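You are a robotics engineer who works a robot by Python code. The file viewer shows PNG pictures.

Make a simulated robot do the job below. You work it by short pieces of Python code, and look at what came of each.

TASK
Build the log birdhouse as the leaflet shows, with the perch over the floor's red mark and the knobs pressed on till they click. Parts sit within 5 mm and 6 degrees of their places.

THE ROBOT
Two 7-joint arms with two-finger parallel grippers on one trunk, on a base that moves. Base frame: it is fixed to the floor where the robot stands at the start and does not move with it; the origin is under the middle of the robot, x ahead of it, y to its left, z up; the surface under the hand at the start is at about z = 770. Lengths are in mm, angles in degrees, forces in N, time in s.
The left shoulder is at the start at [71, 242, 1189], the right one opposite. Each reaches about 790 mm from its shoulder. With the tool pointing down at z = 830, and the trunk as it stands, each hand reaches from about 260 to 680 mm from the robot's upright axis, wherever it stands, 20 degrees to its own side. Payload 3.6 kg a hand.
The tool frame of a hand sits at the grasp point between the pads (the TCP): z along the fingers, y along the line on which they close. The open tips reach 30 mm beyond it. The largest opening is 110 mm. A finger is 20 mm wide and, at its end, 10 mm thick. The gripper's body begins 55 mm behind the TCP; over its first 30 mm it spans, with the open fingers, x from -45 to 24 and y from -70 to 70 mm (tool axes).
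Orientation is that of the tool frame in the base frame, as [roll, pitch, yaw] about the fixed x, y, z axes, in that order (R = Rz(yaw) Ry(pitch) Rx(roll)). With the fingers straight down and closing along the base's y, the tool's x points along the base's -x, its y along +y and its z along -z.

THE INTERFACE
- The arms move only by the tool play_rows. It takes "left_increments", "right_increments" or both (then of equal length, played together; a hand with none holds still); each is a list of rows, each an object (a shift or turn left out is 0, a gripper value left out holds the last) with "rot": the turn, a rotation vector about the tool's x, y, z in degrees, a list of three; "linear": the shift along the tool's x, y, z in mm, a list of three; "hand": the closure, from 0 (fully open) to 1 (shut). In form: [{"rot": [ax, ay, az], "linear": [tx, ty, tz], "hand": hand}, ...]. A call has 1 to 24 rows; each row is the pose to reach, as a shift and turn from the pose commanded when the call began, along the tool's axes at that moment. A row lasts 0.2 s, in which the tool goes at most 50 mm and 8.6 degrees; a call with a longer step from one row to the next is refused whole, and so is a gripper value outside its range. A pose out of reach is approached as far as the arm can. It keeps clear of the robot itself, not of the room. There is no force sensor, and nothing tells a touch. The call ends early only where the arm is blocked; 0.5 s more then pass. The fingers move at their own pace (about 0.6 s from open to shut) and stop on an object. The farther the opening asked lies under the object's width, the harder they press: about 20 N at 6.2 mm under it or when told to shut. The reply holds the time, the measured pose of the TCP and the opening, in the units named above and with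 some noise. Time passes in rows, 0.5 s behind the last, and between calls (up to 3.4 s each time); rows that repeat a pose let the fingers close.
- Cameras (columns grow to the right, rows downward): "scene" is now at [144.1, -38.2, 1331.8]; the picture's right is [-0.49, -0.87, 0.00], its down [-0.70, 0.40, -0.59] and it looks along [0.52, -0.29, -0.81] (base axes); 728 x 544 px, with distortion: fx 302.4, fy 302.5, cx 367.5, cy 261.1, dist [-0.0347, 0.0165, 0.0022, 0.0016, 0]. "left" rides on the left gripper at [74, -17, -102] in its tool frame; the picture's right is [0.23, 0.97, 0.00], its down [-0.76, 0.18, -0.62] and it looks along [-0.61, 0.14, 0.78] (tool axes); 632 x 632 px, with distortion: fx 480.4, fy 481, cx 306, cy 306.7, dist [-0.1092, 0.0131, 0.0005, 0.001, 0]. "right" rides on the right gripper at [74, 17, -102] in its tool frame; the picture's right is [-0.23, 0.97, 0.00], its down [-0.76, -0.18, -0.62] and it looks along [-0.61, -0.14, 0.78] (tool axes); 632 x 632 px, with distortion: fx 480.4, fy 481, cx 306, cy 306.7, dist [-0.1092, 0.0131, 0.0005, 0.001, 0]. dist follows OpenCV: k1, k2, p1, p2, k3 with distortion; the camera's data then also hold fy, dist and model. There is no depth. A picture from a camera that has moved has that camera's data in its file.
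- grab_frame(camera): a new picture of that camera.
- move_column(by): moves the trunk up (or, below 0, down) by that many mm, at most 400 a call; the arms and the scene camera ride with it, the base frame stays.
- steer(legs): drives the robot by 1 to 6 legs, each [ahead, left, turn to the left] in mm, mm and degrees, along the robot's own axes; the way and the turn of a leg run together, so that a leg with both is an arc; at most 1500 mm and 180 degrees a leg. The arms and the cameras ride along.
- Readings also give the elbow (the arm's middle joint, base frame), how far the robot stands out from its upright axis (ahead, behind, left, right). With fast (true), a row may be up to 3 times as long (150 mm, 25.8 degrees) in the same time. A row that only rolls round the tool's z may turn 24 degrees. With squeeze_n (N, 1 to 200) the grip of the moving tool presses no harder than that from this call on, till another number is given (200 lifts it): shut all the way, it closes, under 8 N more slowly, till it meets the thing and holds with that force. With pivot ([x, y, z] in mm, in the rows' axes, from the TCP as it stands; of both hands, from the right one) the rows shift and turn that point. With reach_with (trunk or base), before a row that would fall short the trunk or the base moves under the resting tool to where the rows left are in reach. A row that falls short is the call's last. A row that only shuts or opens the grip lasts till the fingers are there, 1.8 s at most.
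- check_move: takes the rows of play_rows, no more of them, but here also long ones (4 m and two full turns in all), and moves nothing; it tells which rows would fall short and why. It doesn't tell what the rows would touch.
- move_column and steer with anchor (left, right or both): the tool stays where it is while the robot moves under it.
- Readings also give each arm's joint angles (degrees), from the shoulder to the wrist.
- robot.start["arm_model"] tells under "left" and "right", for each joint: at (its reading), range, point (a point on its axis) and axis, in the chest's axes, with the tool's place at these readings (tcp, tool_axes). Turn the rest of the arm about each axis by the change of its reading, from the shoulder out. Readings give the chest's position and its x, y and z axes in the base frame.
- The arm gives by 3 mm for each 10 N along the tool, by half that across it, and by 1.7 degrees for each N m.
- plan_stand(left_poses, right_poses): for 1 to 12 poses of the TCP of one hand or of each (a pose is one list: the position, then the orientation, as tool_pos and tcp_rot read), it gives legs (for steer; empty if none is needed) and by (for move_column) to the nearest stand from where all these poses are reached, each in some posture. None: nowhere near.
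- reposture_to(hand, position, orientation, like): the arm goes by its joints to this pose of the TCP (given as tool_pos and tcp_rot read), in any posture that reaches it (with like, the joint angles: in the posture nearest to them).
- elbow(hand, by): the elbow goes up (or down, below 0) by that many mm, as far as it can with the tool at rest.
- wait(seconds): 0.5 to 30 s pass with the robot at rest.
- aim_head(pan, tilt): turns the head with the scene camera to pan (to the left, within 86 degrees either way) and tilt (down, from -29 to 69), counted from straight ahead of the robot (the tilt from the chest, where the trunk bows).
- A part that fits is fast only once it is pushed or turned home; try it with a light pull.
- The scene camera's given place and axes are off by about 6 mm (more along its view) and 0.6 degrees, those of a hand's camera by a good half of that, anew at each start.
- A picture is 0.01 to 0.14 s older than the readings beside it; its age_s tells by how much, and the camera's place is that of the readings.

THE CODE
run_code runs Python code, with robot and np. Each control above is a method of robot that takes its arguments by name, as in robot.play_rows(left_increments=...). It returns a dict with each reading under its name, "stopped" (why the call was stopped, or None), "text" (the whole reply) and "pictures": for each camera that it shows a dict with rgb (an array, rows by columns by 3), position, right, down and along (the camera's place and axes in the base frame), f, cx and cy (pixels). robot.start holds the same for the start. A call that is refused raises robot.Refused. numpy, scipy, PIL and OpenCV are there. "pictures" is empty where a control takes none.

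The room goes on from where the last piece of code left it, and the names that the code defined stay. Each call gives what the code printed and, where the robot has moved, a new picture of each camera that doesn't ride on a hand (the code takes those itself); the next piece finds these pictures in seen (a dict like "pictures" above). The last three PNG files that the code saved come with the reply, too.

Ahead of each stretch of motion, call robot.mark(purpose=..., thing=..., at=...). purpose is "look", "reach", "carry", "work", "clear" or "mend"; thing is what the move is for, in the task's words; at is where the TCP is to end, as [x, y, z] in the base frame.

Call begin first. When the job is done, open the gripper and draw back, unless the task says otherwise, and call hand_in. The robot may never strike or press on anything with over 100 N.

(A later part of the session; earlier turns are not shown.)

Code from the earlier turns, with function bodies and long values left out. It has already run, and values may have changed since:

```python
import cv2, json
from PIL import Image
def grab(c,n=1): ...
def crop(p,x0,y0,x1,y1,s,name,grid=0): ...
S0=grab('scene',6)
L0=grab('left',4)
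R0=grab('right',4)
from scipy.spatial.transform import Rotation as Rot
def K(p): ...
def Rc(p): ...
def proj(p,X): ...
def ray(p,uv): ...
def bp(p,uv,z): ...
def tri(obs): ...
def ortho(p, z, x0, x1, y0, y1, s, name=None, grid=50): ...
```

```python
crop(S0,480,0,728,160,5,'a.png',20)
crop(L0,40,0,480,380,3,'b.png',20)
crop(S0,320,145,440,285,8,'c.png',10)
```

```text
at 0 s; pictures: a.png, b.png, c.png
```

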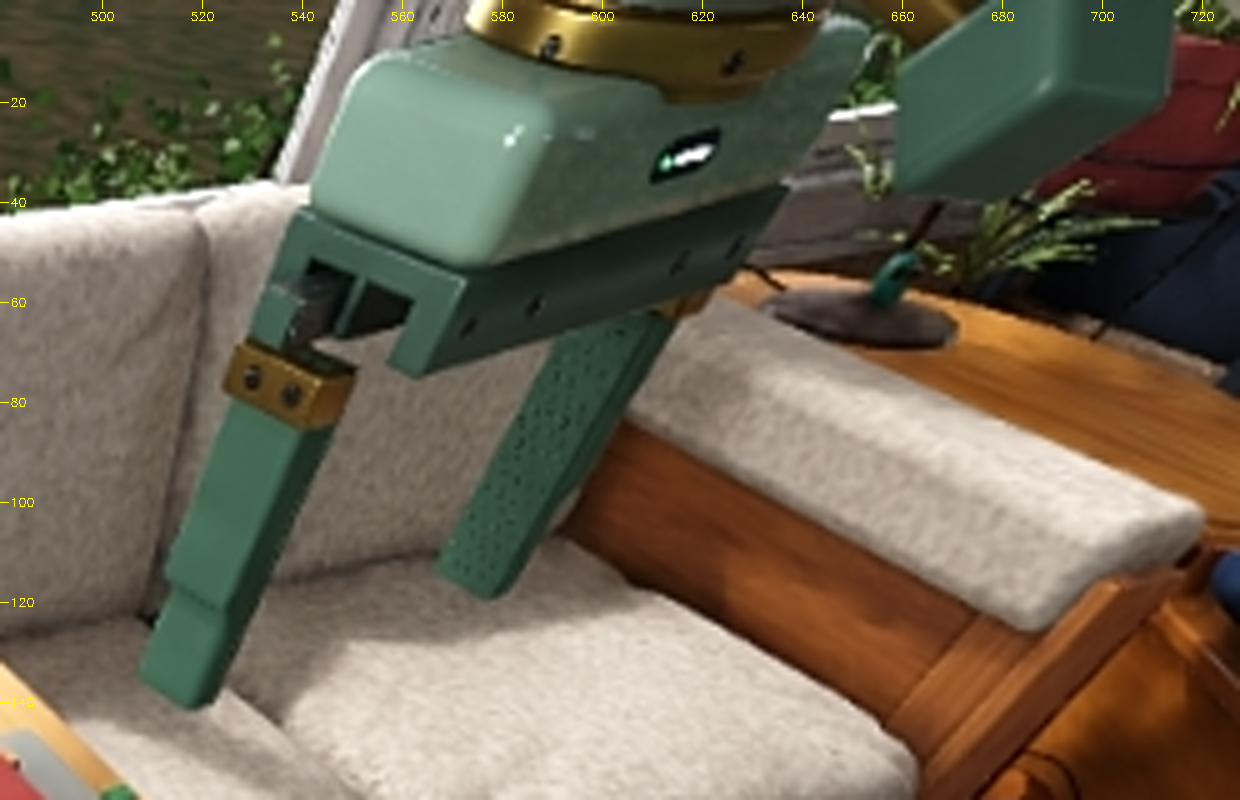

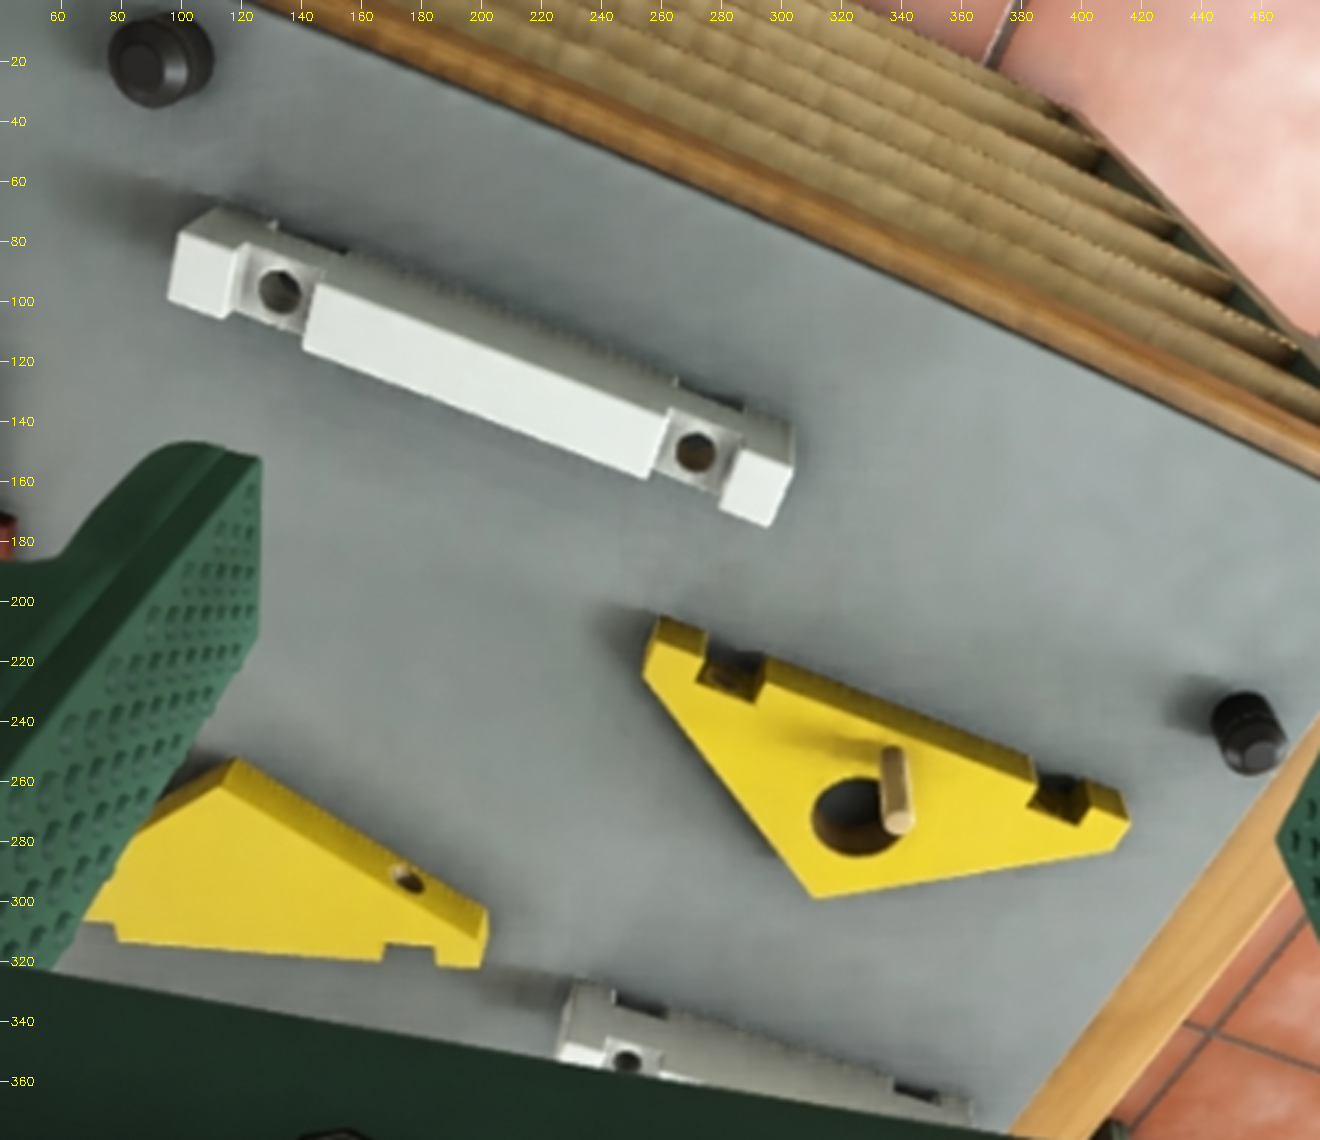

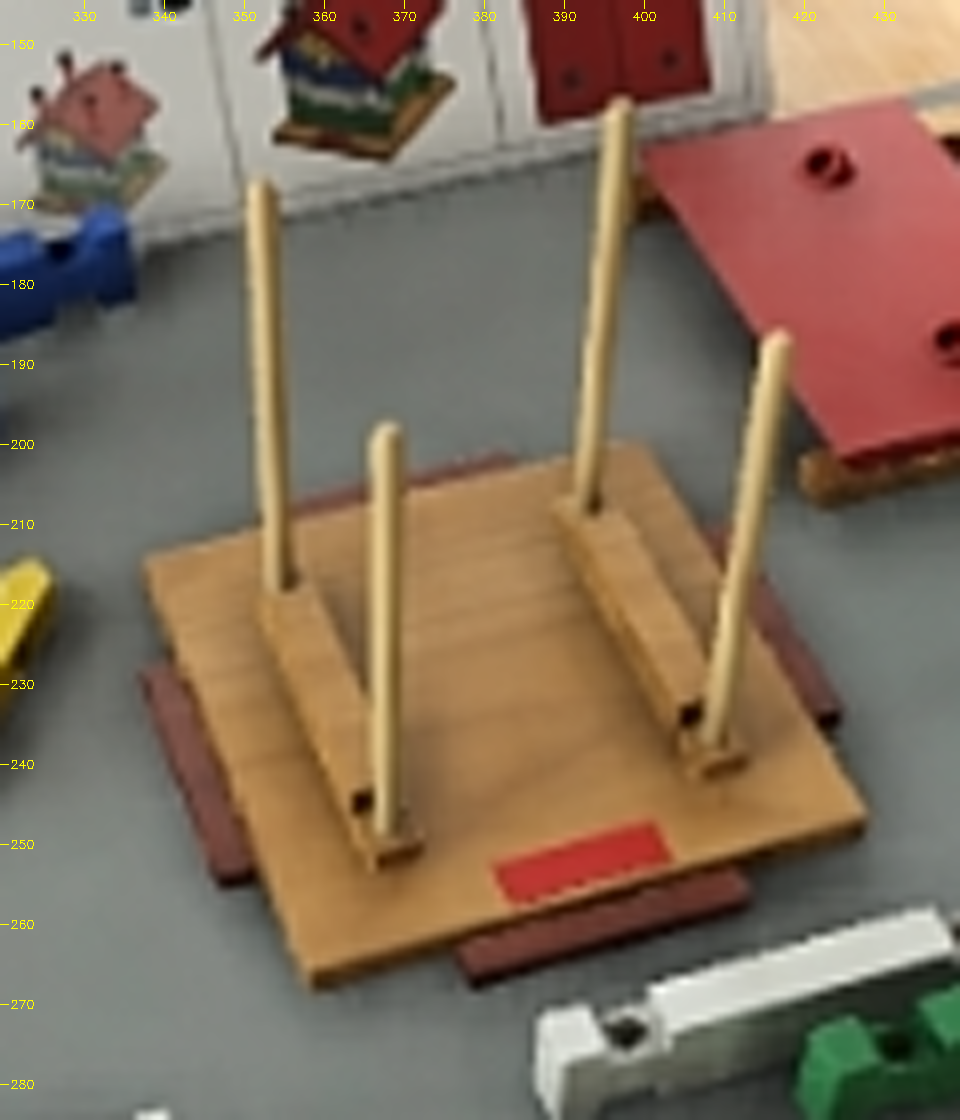

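```python
def cp(X,Y,x0,y0,s): return np.array([x0+X/s-.5,y0+Y/s-.5])
r1=lambda X,Y:cp(X,Y,380,90,4); s1=lambda X,Y:cp(X,Y,320,145,8)
r2=lambda X,Y:cp(X,Y,40,0,4); s2=lambda X,Y:cp(X,Y,370,120,5); s3=lambda X,Y:cp(X,Y,160,150,5); l1=lambda X,Y:cp(X,Y,40,0,3); r3=lambda X,Y:cp(X,Y,110,230,5)
pts={'FRtip':[(R0,r1(463,612)),(S0,s1(778,338))],'BRtip':[(R0,r1(369,1030)),(S0,s1(619,103))],
'flFR':[(R0,r1(121,129)),(S0,s1(867,815))],'flFL':[(R0,r1(838,128)),(S0,s1(310,975))],'flBR':[(R0,r1(77,744)),(S0,s1(641,440))],
'red1':[(R0,r1(383,143)),(S0,s1(672,860))],'red2':[(R0,r1(593,141)),(S0,s1(513,905))],'red3':[(R0,r1(582,207)),(S0,s1(494,864))],'red4':[(R0,r1(373,210)),(S0,s1(654,821))],
'bh1':[(R0,r2(613,312)),(S0,s2(723,597))],'bh2':[(R0,r2(1085,283)),(S0,s2(531,657))],
'gh1':[(R0,r2(563,610)),(S0,s2(682,493))],'gh2':[(R0,r2(997,596)),(S0,s2(498,538))],'g2h':[(R0,r2(1195,131)),(S0,s2(519,715))],
'roofA1':[(R0,r3(968,276)),(S0,s2(347,338))],'roofA2':[(R0,r3(989,609)),(S0,s2(265,228))],'roofB1':[(R0,r3(291,302)),(S0,s2(591,280))],'roofB2':[(R0,r3(381,629)),(S0,s2(497,179))],
'roofAc':[(R0,r3(1227,116)),(S0,s2(273,409))],'roofAc2':[(R0,r3(1216,686)),(S0,s2(148,217))],'matBR':[(R0,r3(68,735)),(S0,s2(580,130))],
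'wh1':[(L0,l1(280,292)),(S0,s3(857,709))],'wh2':[(L0,l1(695,452)),(S0,s3(611,780))],
'gabapex':[(L0,l1(815,898)),(S0,s3(384,619))],'perch':[(L0,l1(899,822)),(S0,s3(369,682))],'gab2apex':[(L0,l1(223,783)),(S0,s3(760,468))],
'matFL':[(L0,np.array([520,179.])),(S0,s3(132,1080))],
}
for k,o in pts.items(): print(k,*tri(o))
```

```text
FRtip [ 495.5  -347.76  947.08] [array([1.5, 4.1]), array([0.8, 1.4])]
BRtip [ 594.93 -365.94  946.48] [array([1.1, 3.6]), array([0.6, 1.4])]
flFR [ 453.93 -376.    791.63] [array([2.1, 4.4]), array([1.3, 1.4])]
flFL [ 484.51 -209.2   792.37] [array([1. , 2.5]), array([0.7, 0.9])]
flBR [ 622.49 -406.67  789.37] [array([0.7, 1.9]), array([0.4, 0.7])]
red1 [ 468.07 -317.15  792.94] [array([1.4, 3.3]), array([1. , 1.1])]
red2 [ 476.02 -268.93  794.67] [array([1.1, 2.8]), array([0.8, 1. ])]
red3 [ 491.08 -271.51  795.15] [array([0.9, 2.4]), array([0.7, 0.8])]
red4 [ 483.04 -320.35  793.08] [array([1.1, 2.6]), array([0.7, 0.9])]
bh1 [ 367.15 -551.32  808.88] [array([2.1, 2.8]), array([1.1, 0.6])]
bh2 [ 386.19 -454.44  803.4 ] [array([1.6, 2.8]), array([1. , 0.7])]
gh1 [ 427.03 -586.97  804.86] [array([1.8, 2.5]), array([0.9, 0.7])]
gh2 [ 448.44 -489.15  803.57] [array([1.6, 2.8]), array([0.9, 0.8])]
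g2h [ 362.35 -426.11  806.48] [array([2.1, 3.7]), array([1.3, 0.9])]
roofA1 [ 597.44 -511.77  806.88] [array([0.5, 1.3]), array([0.3, 0.5])]
roofA2 [ 697.   -530.24  806.14] [array([0.3, 1.1]), array([0.2, 0.5])]
roofB1 [ 571.27 -660.83  805.7 ] [array([0.9, 1.8]), array([0.5, 0.6])]
roofB2 [ 672.52 -681.38  802.94] [array([0.4, 1.1]), array([0.2, 0.4])]
roofAc [ 574.87 -449.48  801.18] [array([1.1, 2.6]), array([0.7, 0.9])]
roofAc2 [ 741.24 -480.77  802.33] [array([0.5, 1.6]), array([0.3, 0.7])]
matBR [ 720.38 -804.54  770.53] [array([0.3, 1. ]), array([0.2, 0.4])]
wh1 [ 432.41 -121.08  838.04] [array([-1.7,  0.5]), array([-0.3,  0.5])]
wh2 [442.05 -31.75 851.3 ] [array([2.3, 0.4]), array([ 0.7, -0.4])]
gabapex [548.    19.33 851.9 ] [array([3.4, 3.9]), array([2.1, 0.5])]
perch [514.16  30.49 862.8 ] [array([3.3, 3.8]), array([1.9, 0.5])]
gab2apex [ 561.22 -135.73  832.66] [array([-3.2,  3.5]), array([-0.2,  1.6])]
matFL [442.74 157.21 796.82] [array([3.2, 4.9]), array([2.6, 0.7])]
at 0 s; pictures: none, as the robot has not moved
```

```python
def pose(r,h):
    return np.array(r[h+'_tool_pos'],float), Rot.from_euler('xyz',r[h+'_tcp_rot'],degrees=True).as_matrix()
def draw(p,x0,y0,x1,y1,s,name,lines=[],pts=[]):
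    o=cv2.resize(p['rgb'][y0:y1,x0:x1],None,fx=s,fy=s,interpolation=cv2.INTER_CUBIC).copy()
    f=lambda X:((proj(p,X)+.5-[x0,y0])*s)
    for L,col in lines:
        L=np.asarray(L,float); LL=np.concatenate([np.linspace(L[i],L[i+1],6) for i in range(len(L)-1)])
        cv2.polylines(o,[(f(LL)*16).round().astype(np.int32)],False,col,1,cv2.LINE_AA,4)
    for X,col in pts:
        u=f(X)[0]; cv2.drawMarker(o,(int(round(u[0])),int(round(u[1]))),col,0,9,1)
    if name: Image.fromarray(o).save(name)
    return o
def rect(x0,x1,y0,y1,z): return np.array([[x0,y0,z],[x1,y0,z],[x1,y1,z],[x0,y1,z],[x0,y0,z]],float)
def circ(c,r,n=24): a=np.linspace(0,2*np.pi,n+1); return np.array(c,float)+np.c_[r*np.cos(a),r*np.sin(a),0*a]
for h,box,name in [('left',(90,60,330,310),'a.png'),('right',(480,0,728,160),'b.png')]:
    t,R=pose(robot.start,h); T=lambda X:np.asarray(X)@R.T+t
    ls=[(T(rect(-10,10,55,65,30)),(255,0,0)),(T(rect(-10,10,-55,-65,30)),(255,0,0)),(T(rect(-24,24,-62,62,-55)),(255,255,0)),(T(rect(-26,26,-62,62,-110)),(0,255,255)),(T(circ([0,0,-115],38)),(255,0,255)),(T(circ([0,0,-135],42)),(255,255,255))]
    draw(S0,*box,5,name,ls,[(T([74,-17 if h=='left' else 17,-102]),(255,0,0))])
```

```text
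at 0 s; pictures: a.png, b.png
```

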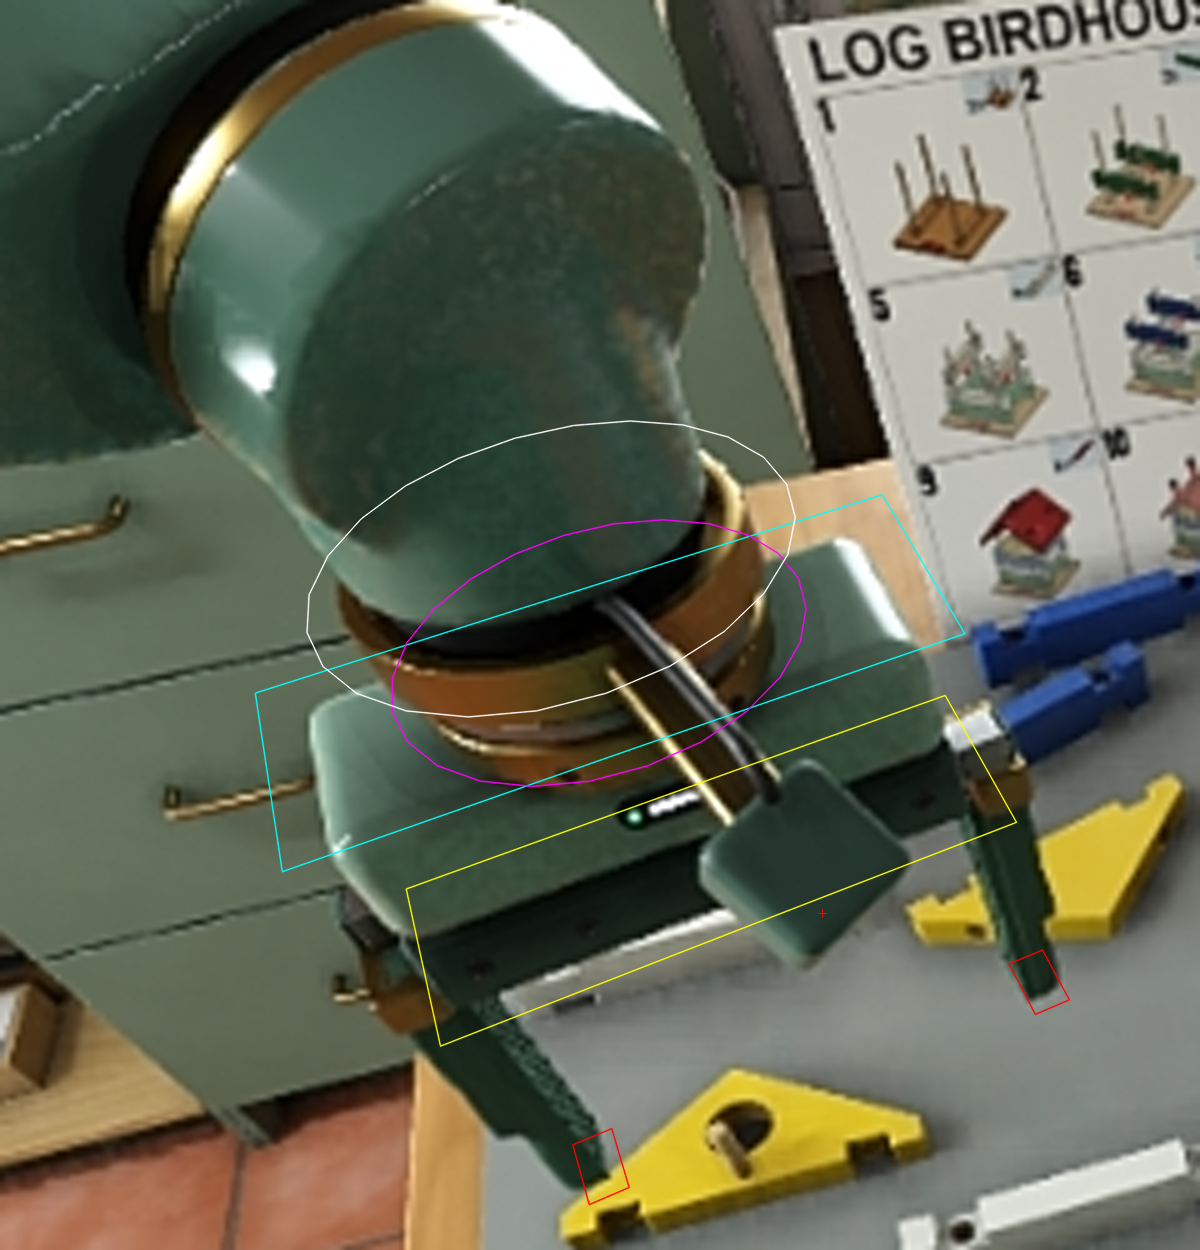

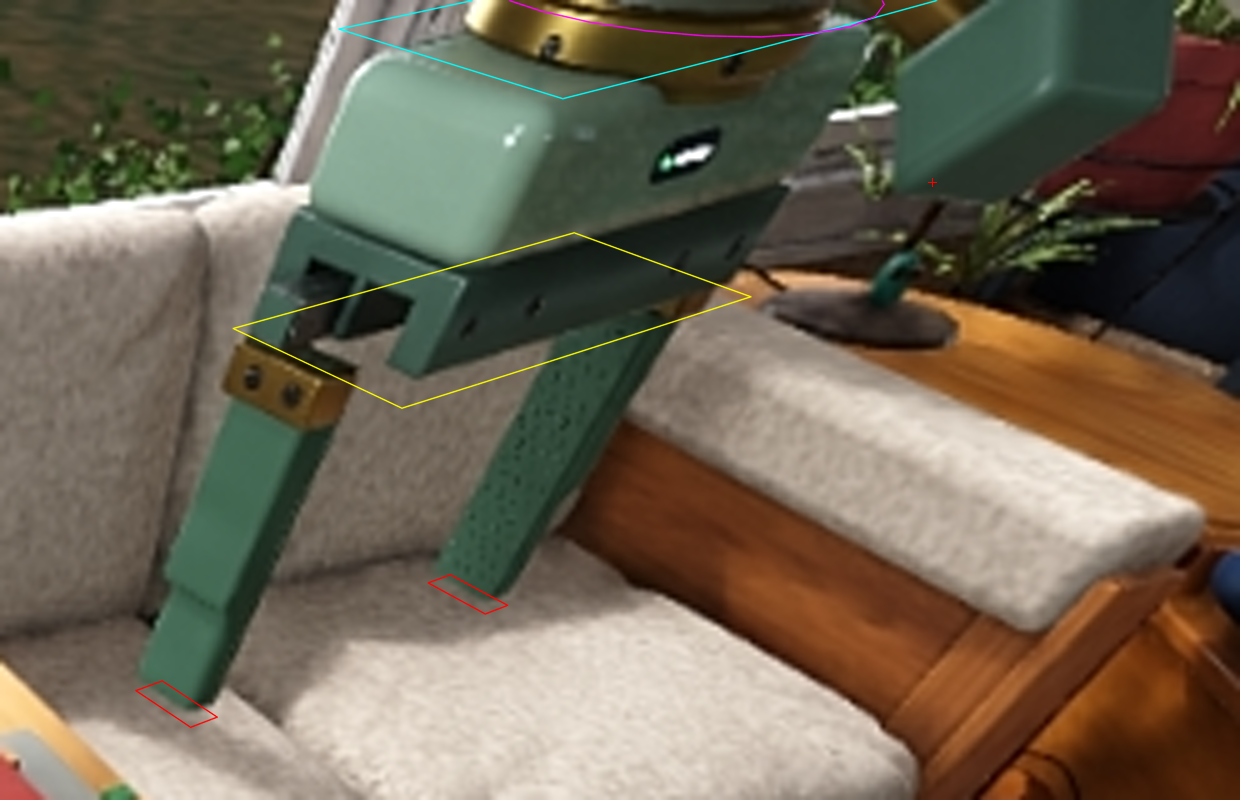

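```python
for z in (795,801):
    c=bp(R0,[r3(723,138),r3(1227,116),r3(1216,686),r3(800,699)],z); print(z,c,[round(np.linalg.norm(c[i]-c[(i+1)%4]),1) for i in range(4)])
print('lower corners',bp(R0,[r3(698,113),r3(1190,93),r3(775,668)],793))
# log top corners
c=bp(R0,[r2(458,593),r2(1093,571),r2(1095,637),r2(469,658)],800); print(c,[round(np.linalg.norm(c[i]-c[(i+1)%4]),1) for i in range(4)])
print(bp(R0,[r2(1090,529)],770),bp(R0,[r2(1090,529)],774))
c=bp(L0,[l1(644,677),l1(815,898),l1(1113,851),l1(1129,823),l1(651,645)],788); print(c,[round(np.linalg.norm(c[i]-c[(i+1)%5]),1) for i in range(5)])
th=-10.5
def P6(x,y,z,psi): return [x,y,z,180,0,((180+psi+180)%360)-180]
house=[P6(504,-298,830,th+90),P6(604,-316,830,th+90),P6(604,-316,1000,th+90),P6(563,-257,1000,th),P6(545,-357,830,th)]
tests={'house R':dict(right_poses=house),
'house+green R':dict(right_poses=house+[P6(438,-538,810,th+90),P6(372,-376,810,th+90),P6(380,-660,810,-22),P6(540,-745,810,th)]),
'house both':dict(right_poses=house,left_poses=house),
'all':dict(right_poses=house+[P6(438,-538,810,th+90),P6(372,-376,810,th+90),P6(380,-660,810,-22),P6(540,-745,810,th),P6(620,-670,830,th)],left_poses=house+[P6(670,35,810,th+90),P6(780,-180,810,th+90)])}
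for k,v in tests.items():
    r=robot.plan_stand(**v); print(k,r['text'])
```

```text
795 [[ 556.17 -556.96  795.  ]
 [ 575.38 -450.19  795.  ]
 [ 745.7  -481.55  795.  ]
 [ 725.86 -587.84  795.  ]] [np.float64(108.5), np.float64(173.2), np.float64(108.1), np.float64(172.5)]
801 [[ 552.61 -555.34  801.  ]
 [ 571.55 -450.04  801.  ]
 [ 739.54 -480.97  801.  ]
 [ 719.97 -585.8   801.  ]] [np.float64(107.0), np.float64(170.8), np.float64(106.6), np.float64(170.1)]
lower corners [[ 550.02 -560.9   793.  ]
 [ 569.17 -457.    793.  ]
 [ 715.35 -591.69  793.  ]]
[[ 415.83 -611.85  800.  ]
 [ 446.02 -467.51  800.  ]
 [ 461.54 -470.51  800.  ]
 [ 431.3  -615.64  800.  ]] [np.float64(147.5), np.float64(15.8), np.float64(148.2), np.float64(15.9)]
[[ 446.06 -467.92  770.  ]] [[ 444.77 -467.67  774.  ]]
[[530.11 -34.31 788.  ]
 [592.51  27.95 788.  ]
 [555.68 109.24 788.  ]
 [545.2  110.24 788.  ]
 [520.21 -34.08 788.  ]] [np.float64(88.1), np.float64(89.2), np.float64(10.5), np.float64(146.5), np.float64(9.9)]
house R legs: [[75.0, 0.0, 0.0]]
by: -100.0
house+green R legs: [[75.0, -225.0, 0.0], [0.0, 0.0, 15.0]]
by: 0.0
house both legs: None
by: None
all legs: None
by: None
at 0 s; pictures: scene
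```

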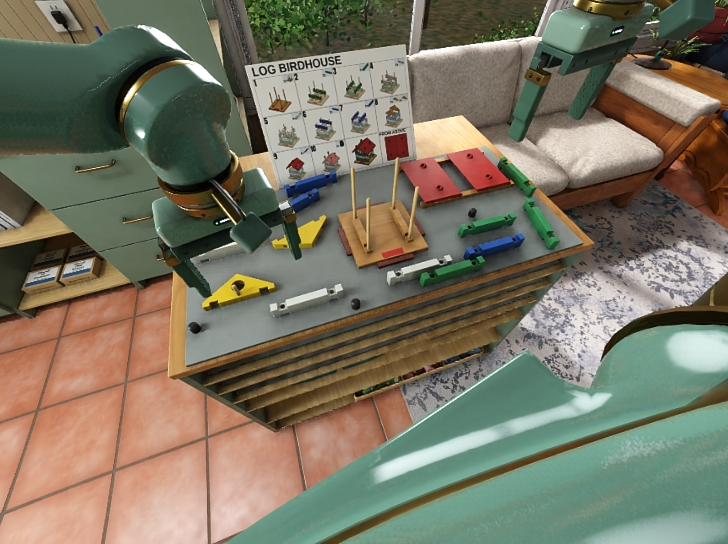

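```python
from scipy.optimize import least_squares
AM=robot.start['arm_model']
def fk(h,q,full=False):
    m=AM[h]; R=np.eye(3); t=np.zeros(3); pts=[]
    for i in range(7):
        a=np.array(m['axis'][i]); a=a/np.linalg.norm(a); p=np.array(m['point'][i])
        pts.append(R@p+t)
        Ri=Rot.from_rotvec(a*np.radians(q[i]-m['at'][i])).as_matrix()
        t=t+R@(p-Ri@p); R=R@Ri
    P=R@np.array(m['tcp'])+t; A=R@np.array(m['tool_axes']).T
    return (P,A,np.array(pts)) if full else (P,A)
for h in ('left','right'):
    m=AM[h]; p=np.array(m['point']); print(h,[round(np.linalg.norm(p[i+1]-p[i]),1) for i in range(6)],np.linalg.norm(p[6]-m['tcp']))
    P_,A_=fk(h,m['at']); C=np.array(robot.start['chest axes']).T; print(C@P_+robot.start['chest position'], C@A_)
def Rdown(psi): return Rot.from_euler('z',psi,degrees=True).as_matrix()@np.diag([-1.,1,-1])
def relrow(t0,R0_,t,R,hand=None):
    d={'linear':(R0_.T@(np.asarray(t,float)-t0)).round(2).tolist(),'rot':np.degrees(Rot.from_matrix(R0_.T@R).as_rotvec()).round(3).tolist()}
    if hand is not None: d['hand']=float(hand)
    return d
t0,Q0=pose(robot.start,'right')
for nm,wp in {'G1 +90':[((438,-538,900),th+90),((438,-538,810),th+90),((438,-538,1000),th+90),((604,-316,1000),th+90),((604,-316,830),th+90)],
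 'G1 -90':[((438,-538,900),th-90),((438,-538,810),th-90),((438,-538,1000),th-90),((604,-316,1000),th-90),((604,-316,830),th-90)],
 'G4':[((540,-745,900),th),((540,-745,810),th)],
 'FB':[((563,-257,1000),th),((563,-257,830),th)]}.items():
    r=robot.check_move(right_increments=[relrow(t0,Q0,p,Rdown(a)) for p,a in wp]); print(nm,r['text'],{k:v for k,v in r.items() if k not in('text','pictures')})
```

```text
left [np.float64(68.1), np.float64(93.7), np.float64(220.3), np.float64(96.6), np.float64(195.9), np.float64(55.0)] 135.00118517998277
[ 410.26  -17.58 1031.83] [[-1.  0. -0.]
 [ 0.  1. -0.]
 [ 0. -0. -1.]]
right [np.float64(68.0), np.float64(93.7), np.float64(220.4), np.float64(96.7), np.float64(195.8), np.float64(55.0)] 135.00133332674903
[ 369.7  -455.5  1133.22] [[-1. -0. -0.]
 [-0.  1. -0.]
 [ 0. -0. -1.]]
G1 +90 every row is in reach {'stopped': None, 'every row is in reach': ''}
G1 -90 every row is in reach {'stopped': None, 'every row is in reach': ''}
G4 right hand would fall short: row 1, 2 (row 1: the arm is stretched; short by 109.0 mm and 2.0 degrees; no clear posture reaches the last pose from here; it does with the base 71.0 mm ahead and -71.0 to the left and the trunk moved by -150.0; with reach_with the robot looks for a place from which the rows are in reach) {'stopped': None, 'right hand would fall short': 'row 1, 2 (row 1: the arm is stretched; short by 109.0 mm and 2.0 degrees; no clear posture reaches the last pose from here; it does with the base 71.0 mm ahead and -71.0 to the left and the trunk moved by -150.0; with reach_with the robot looks for a place from which the rows are in reach)'}
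FB every row is in reach {'stopped': None, 'every row is in reach': ''}
at 0 s; pictures: scene
```

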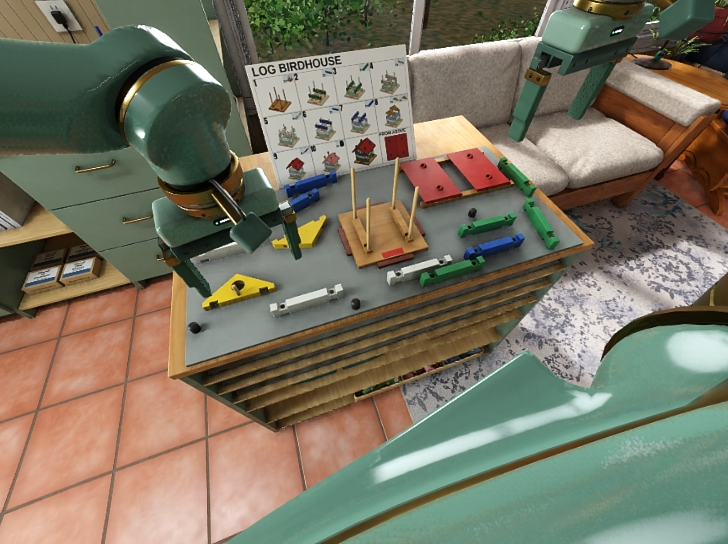

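```python
for c in ('right','left','scene'):
    ps=[robot.grab_frame(camera=c) for i in range(6)]
    for r in ps:
        p=r['pictures'][c]; print(c,p['position'],np.round(p['along']*1000,1),np.round(p['right']*1000,1),p['age_s'])
print(ps[0]['text'])
```

```text
right [ 296.4 -438.9 1232.6] [ 606.2 -141.4 -782.6] [227.  973.9  -0. ] 0.025
right [ 296.4 -438.9 1232.6] [ 606.2 -141.4 -782.6] [227.  973.9  -0. ] 0.025
right [ 296.4 -438.9 1232.6] [ 606.2 -141.4 -782.6] [227.  973.9  -0. ] 0.025
right [ 296.4 -438.9 1232.6] [ 606.2 -141.4 -782.6] [227.  973.9  -0. ] 0.025
right [ 296.4 -438.9 1232.6] [ 606.2 -141.4 -782.6] [227.  973.9  -0. ] 0.025
right [ 296.4 -438.9 1232.6] [ 606.2 -141.4 -782.6] [227.  973.9  -0. ] 0.025
left [ 337.2  -35.9 1131.4] [ 605.1  140.  -783.7] [-226.2  974.1   -0.6] 0.023
left [ 337.2  -35.9 1131.4] [ 605.1  140.  -783.7] [-226.2  974.1   -0.6] 0.023
left [ 337.2  -35.9 1131.4] [ 605.1  140.  -783.7] [-226.2  974.1   -0.6] 0.023
left [ 337.2  -35.9 1131.4] [ 605.1  140.  -783.7] [-226.2  974.1   -0.6] 0.023
left [ 337.2  -35.9 1131.4] [ 605.1  140.  -783.7] [-226.2  974.1   -0.6] 0.023
left [ 337.2  -35.9 1131.4] [ 605.1  140.  -783.7] [-226.2  974.1   -0.6] 0.023
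scene [ 144.1  -38.2 1331.8] [ 516.2 -291.8 -805.2] [-492.1 -870.5    0. ] 0.046
scene [ 144.1  -38.2 1331.8] [ 516.2 -291.8 -805.2] [-492.1 -870.5    0. ] 0.046
scene [ 144.1  -38.2 1331.8] [ 516.2 -291.8 -805.2] [-492.1 -870.5    0. ] 0.046
scene [ 144.1  -38.2 1331.8] [ 516.2 -291.8 -805.2] [-492.1 -870.5    0. ] 0.046
scene [ 144.1  -38.2 1331.8] [ 516.2 -291.8 -805.2] [-492.1 -870.5    0. ] 0.046
scene [ 144.1  -38.2 1331.8] [ 516.2 -291.8 -805.2] [-492.1 -870.5    0. ] 0.046
taken
at 0 s; pictures: none, as the robot has not moved
```

```python
def edge_dist(x,y): return 419-(x*0.981-y*0.193)
def ps(**v):
    r=robot.plan_stand(**v); L=r.get('legs'); 
    if L is None or L=='None': return None
    x=y=a=0
    for l in L:
        x+=l[0]*np.cos(a)-l[1]*np.sin(a); y+=l[0]*np.sin(a)+l[1]*np.cos(a); a+=np.radians(l[2])
    return L,r['by'],round(edge_dist(x,y))
for x in (650,700,750,800,850,900,1000):
    print(x,'R',ps(right_poses=[P6(x,-300,810,th)]),' L',ps(left_poses=[P6(x,-190,810,th-90)]))
print(ps(left_poses=house)); print(ps(left_poses=house+[P6(780,-190,810,th-90)]))
print(ps(left_poses=[P6(553,-307,900,th)],right_poses=[P6(553,-307,900,th)]))
print(ps(left_poses=[P6(780,-190,810,th-90),P6(670,35,810,th-90)],right_poses=[P6(540,-745,810,th),P6(635,-670,830,th)]))
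```

```text
650 R ([[75.0, 0.0, 0.0]], -100.0, 345)  L ([[75.0, -75.0, 0.0], [0.0, 0.0, -15.0]], -200.0, 331)
700 R ([[75.0, 0.0, 0.0]], -200.0, 345)  L ([[75.0, -150.0, 0.0], [0.0, 0.0, -15.0]], -200.0, 316)
750 R ([[150.0, 75.0, 0.0]], -200.0, 286)  L ([[75.0, -75.0, 0.0], [0.0, 0.0, -30.0]], -300.0, 331)
800 R ([[150.0, 75.0, 0.0], [0.0, 0.0, 15.0]], -200.0, 286)  L ([[75.0, -150.0, 0.0], [0.0, 0.0, -30.0]], -300.0, 316)
850 R ([[75.0, -150.0, 0.0], [0.0, 0.0, 30.0]], -300.0, 316)  L ([[75.0, -75.0, 0.0], [0.0, 0.0, -60.0]], -300.0, 331)
900 R ([[750.0, 450.0, 0.0], [0.0, 0.0, -15.0]], -200.0, -230)  L ([[150.0, 75.0, 0.0], [0.0, 0.0, -60.0]], -300.0, 286)
1000 R ([[1050.0, 375.0, 0.0]], -100.0, -539)  L ([[750.0, 450.0, 0.0], [0.0, 0.0, -90.0]], -200.0, -230)
([[75.0, -225.0, 0.0], [0.0, 0.0, -15.0]], -100.0, 302)
([[75.0, -150.0, 0.0], [0.0, 0.0, -30.0]], -200.0, 316)
([[75.0, -150.0, 0.0], [0.0, 0.0, -15.0]], -300.0, 316)
([[75.0, -375.0, 0.0], [0.0, 0.0, -15.0]], -200.0, 273)
at 0 s; pictures: scene
```

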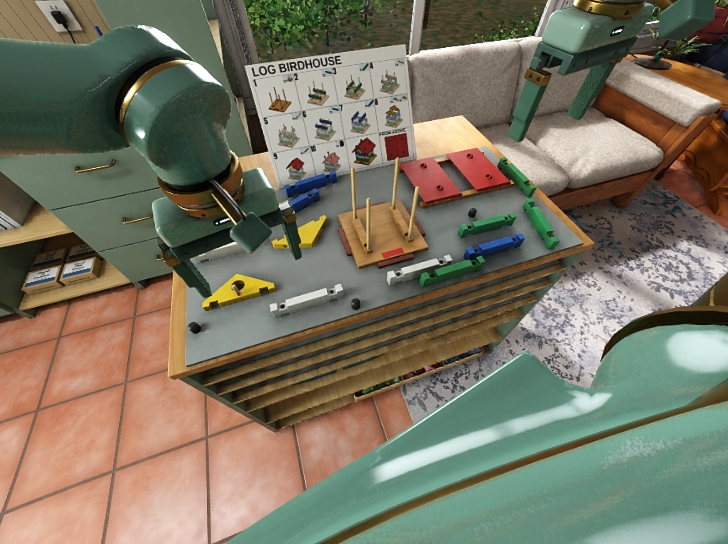

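```python
LOG=[]
def keep(r):
    LOG.append({k:v for k,v in r.items() if k not in('pictures','text')}); return r
robot.mark(purpose='reach',thing='green log',at=[371,-456,1133])
r=keep(robot.steer(legs=[[88,-218,-10.5]],anchor='both')); print(r['text'])
robot.mark(purpose='look',thing='parts on the table',at=[371,-456,1133])
r=keep(robot.aim_head(pan=0,tilt=48)); print(r['text'])
S1=grab('scene',3); L1=grab('left',3); R1=grab('right',3)
for p in (S1,L1,R1): print(p['position'],p['along'],p['right'])
crop(S1,130,60,600,400,3,'a.png',20)
```

```text
time: 4.5
left_tool_pos: [408.8, -19.0, 1033.1]
left_tcp_rot: [-179.7, 0.1, 179.7]
left_grip_width: 110.1
left_joint angles: [128.2, 51.6, -116.0, 138.6, -105.5, 90.8, -117.3]
left_elbow: [387.2, 240.4, 1287.1]
right_tool_pos: [368.2, -457.1, 1133.7]
right_tcp_rot: [-179.6, 0.1, 179.8]
right_grip_width: 110.0
right_joint angles: [105.1, 59.3, -71.3, 128.6, 159.9, -135.2, 115.0]
right_elbow: [232.7, -713.0, 1223.0]
trunk travel left (down, up): [-307.0, 456.0]
robot x, y, heading: [56.8, -184.4, -8.7]
stands out: [405.0, 326.0, 562.0, 542.0]
chest position: [99.4, -172.2, 1195.9]
chest axes: [[0.98, -0.1492, -0.1317], [0.1482, 0.9888, -0.0168], [0.1327, -0.0031, 0.9912]]
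head pan, tilt: [-29.5, 53.6]
cut short: leg 1
time: 5.8
left_tool_pos: [407.6, -21.7, 1032.0]
left_tcp_rot: [-179.7, 0.0, 179.7]
left_grip_width: 110.1
left_joint angles: [128.2, 51.3, -115.8, 138.9, -105.4, 90.7, -116.8]
left_elbow: [387.9, 238.7, 1288.1]
right_tool_pos: [365.6, -459.3, 1133.4]
right_tcp_rot: [-179.3, 0.0, 179.8]
right_grip_width: 110.0
right_joint angles: [105.2, 59.7, -71.4, 129.0, 159.9, -135.2, 115.0]
right_elbow: [232.0, -714.7, 1223.5]
trunk travel left (down, up): [-307.0, 456.0]
robot x, y, heading: [56.8, -184.3, -8.7]
stands out: [403.0, 326.0, 561.0, 544.0]
chest position: [99.5, -172.1, 1195.9]
chest axes: [[0.98, -0.1491, -0.1318], [0.1482, 0.9888, -0.0168], [0.1329, -0.0031, 0.9911]]
head pan, tilt: [0.0, 47.9]
[ 205.9 -184.9 1345.1] [ 0.67 -0.11 -0.74] [-0.15 -0.99  0.02]
[ 333.1  -37.7 1134.1] [ 0.61  0.13 -0.78] [-0.22  0.98 -0.01]
[ 292.8 -440.2 1233.8] [ 0.61 -0.15 -0.78] [ 0.23  0.97 -0.01]
at 6 s; pictures: scene, a.png
```

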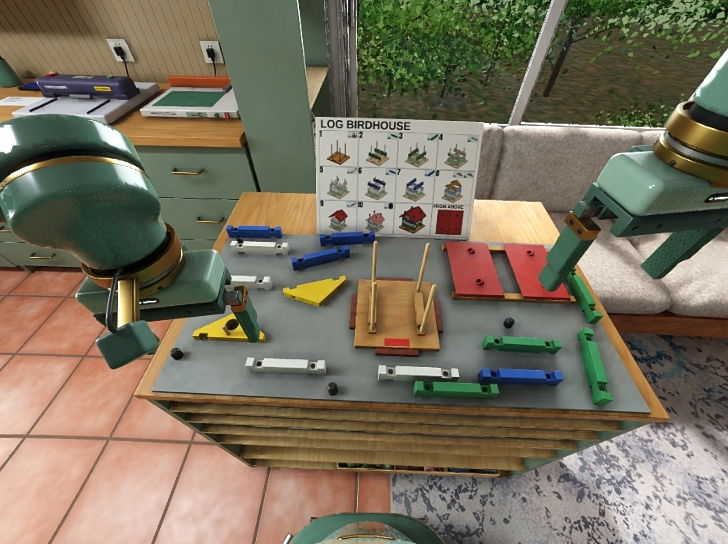

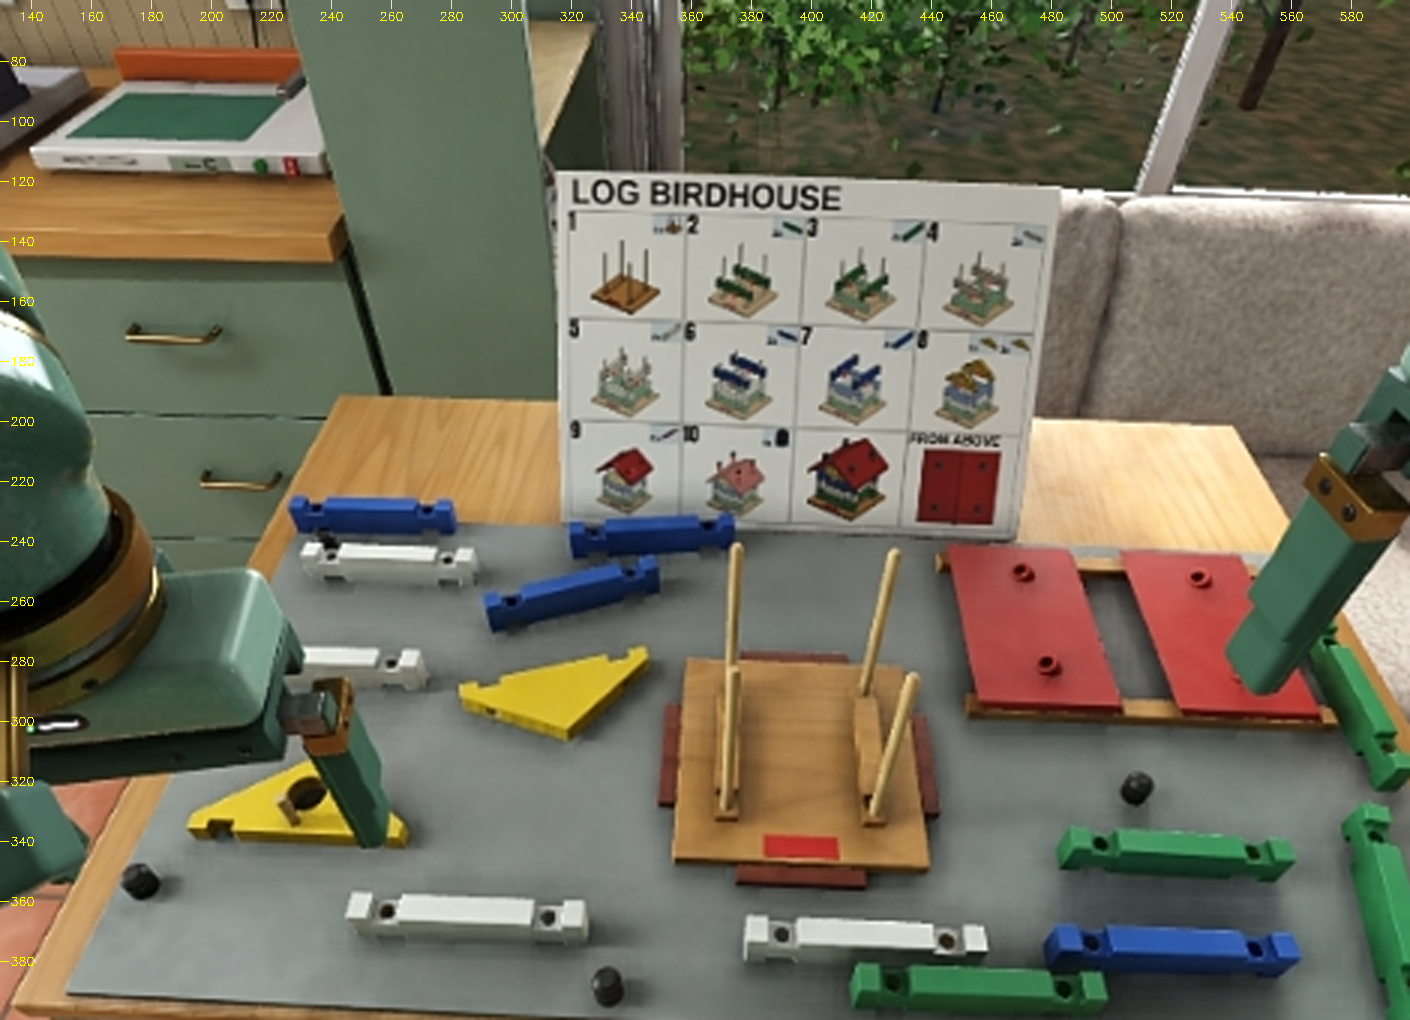

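```python
def shift(a,b):
    a=cv2.cvtColor(a,cv2.COLOR_RGB2GRAY).astype(np.float32); b=cv2.cvtColor(b,cv2.COLOR_RGB2GRAY).astype(np.float32)
    W=np.eye(2,3,dtype=np.float32); cc,W=cv2.findTransformECC(a,b,W,cv2.MOTION_TRANSLATION,(3,100,1e-6),None,5); return W[:,2],cc
for nm,A,B,boxes in [('L',L0,L1,[(420,490,-170,0,795),(500,600,-45,115,785)]),('R',R0,R1,[(400,480,-630,-450,797),(380,440,-400,-230,797),(560,730,-590,-440,800)])]:
    for x0,x1,y0,y1,z in boxes:
        s_,cc=shift(ortho(A,z,x0,x1,y0,y1,2,grid=0),ortho(B,z,x0,x1,y0,y1,2,grid=0)); print(nm,'dx,dy',-s_[1]/2,-s_[0]/2,cc)
ortho(S1,790,250,950,-850,250,1.3,'a.png')
crop(S1,305,112,490,242,8,'b.png')
r=LOG[-1]
for h,p in (('left',L1),('right',R1)):
    t,R=pose(r,h); print(h,R.T@(p['position']-t), Rc(p)@R)
    P_,A_=fk(h,r[h+'_joint angles']); C=np.array(r['chest axes']).T; print(C@P_+r['chest position']-t)
```

```text
L dx,dy 1.1654966 0.22636643 0.9735761480255425
L dx,dy 1.5020465 0.59407675 0.9957635106425667
R dx,dy 1.558538 -0.48195258 0.9941185258553619
R dx,dy 1.4709436 -0.04354903 0.9958062168085962
R dx,dy 1.967513 -0.4193714 0.9928950992493976
left [  74.42  -16.92 -102.01] [[ 0.23  0.97  0.  ]
 [-0.76  0.18 -0.62]
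 [-0.61  0.14  0.78]]
[-2.22  0.97  0.68]
right [  72.87   17.62 -100.62] [[-0.23  0.97 -0.  ]
 [-0.76 -0.18 -0.63]
 [-0.61 -0.14  0.78]]
[-0.48  0.48 -0.06]
at 6 s; pictures: a.png, b.png
```

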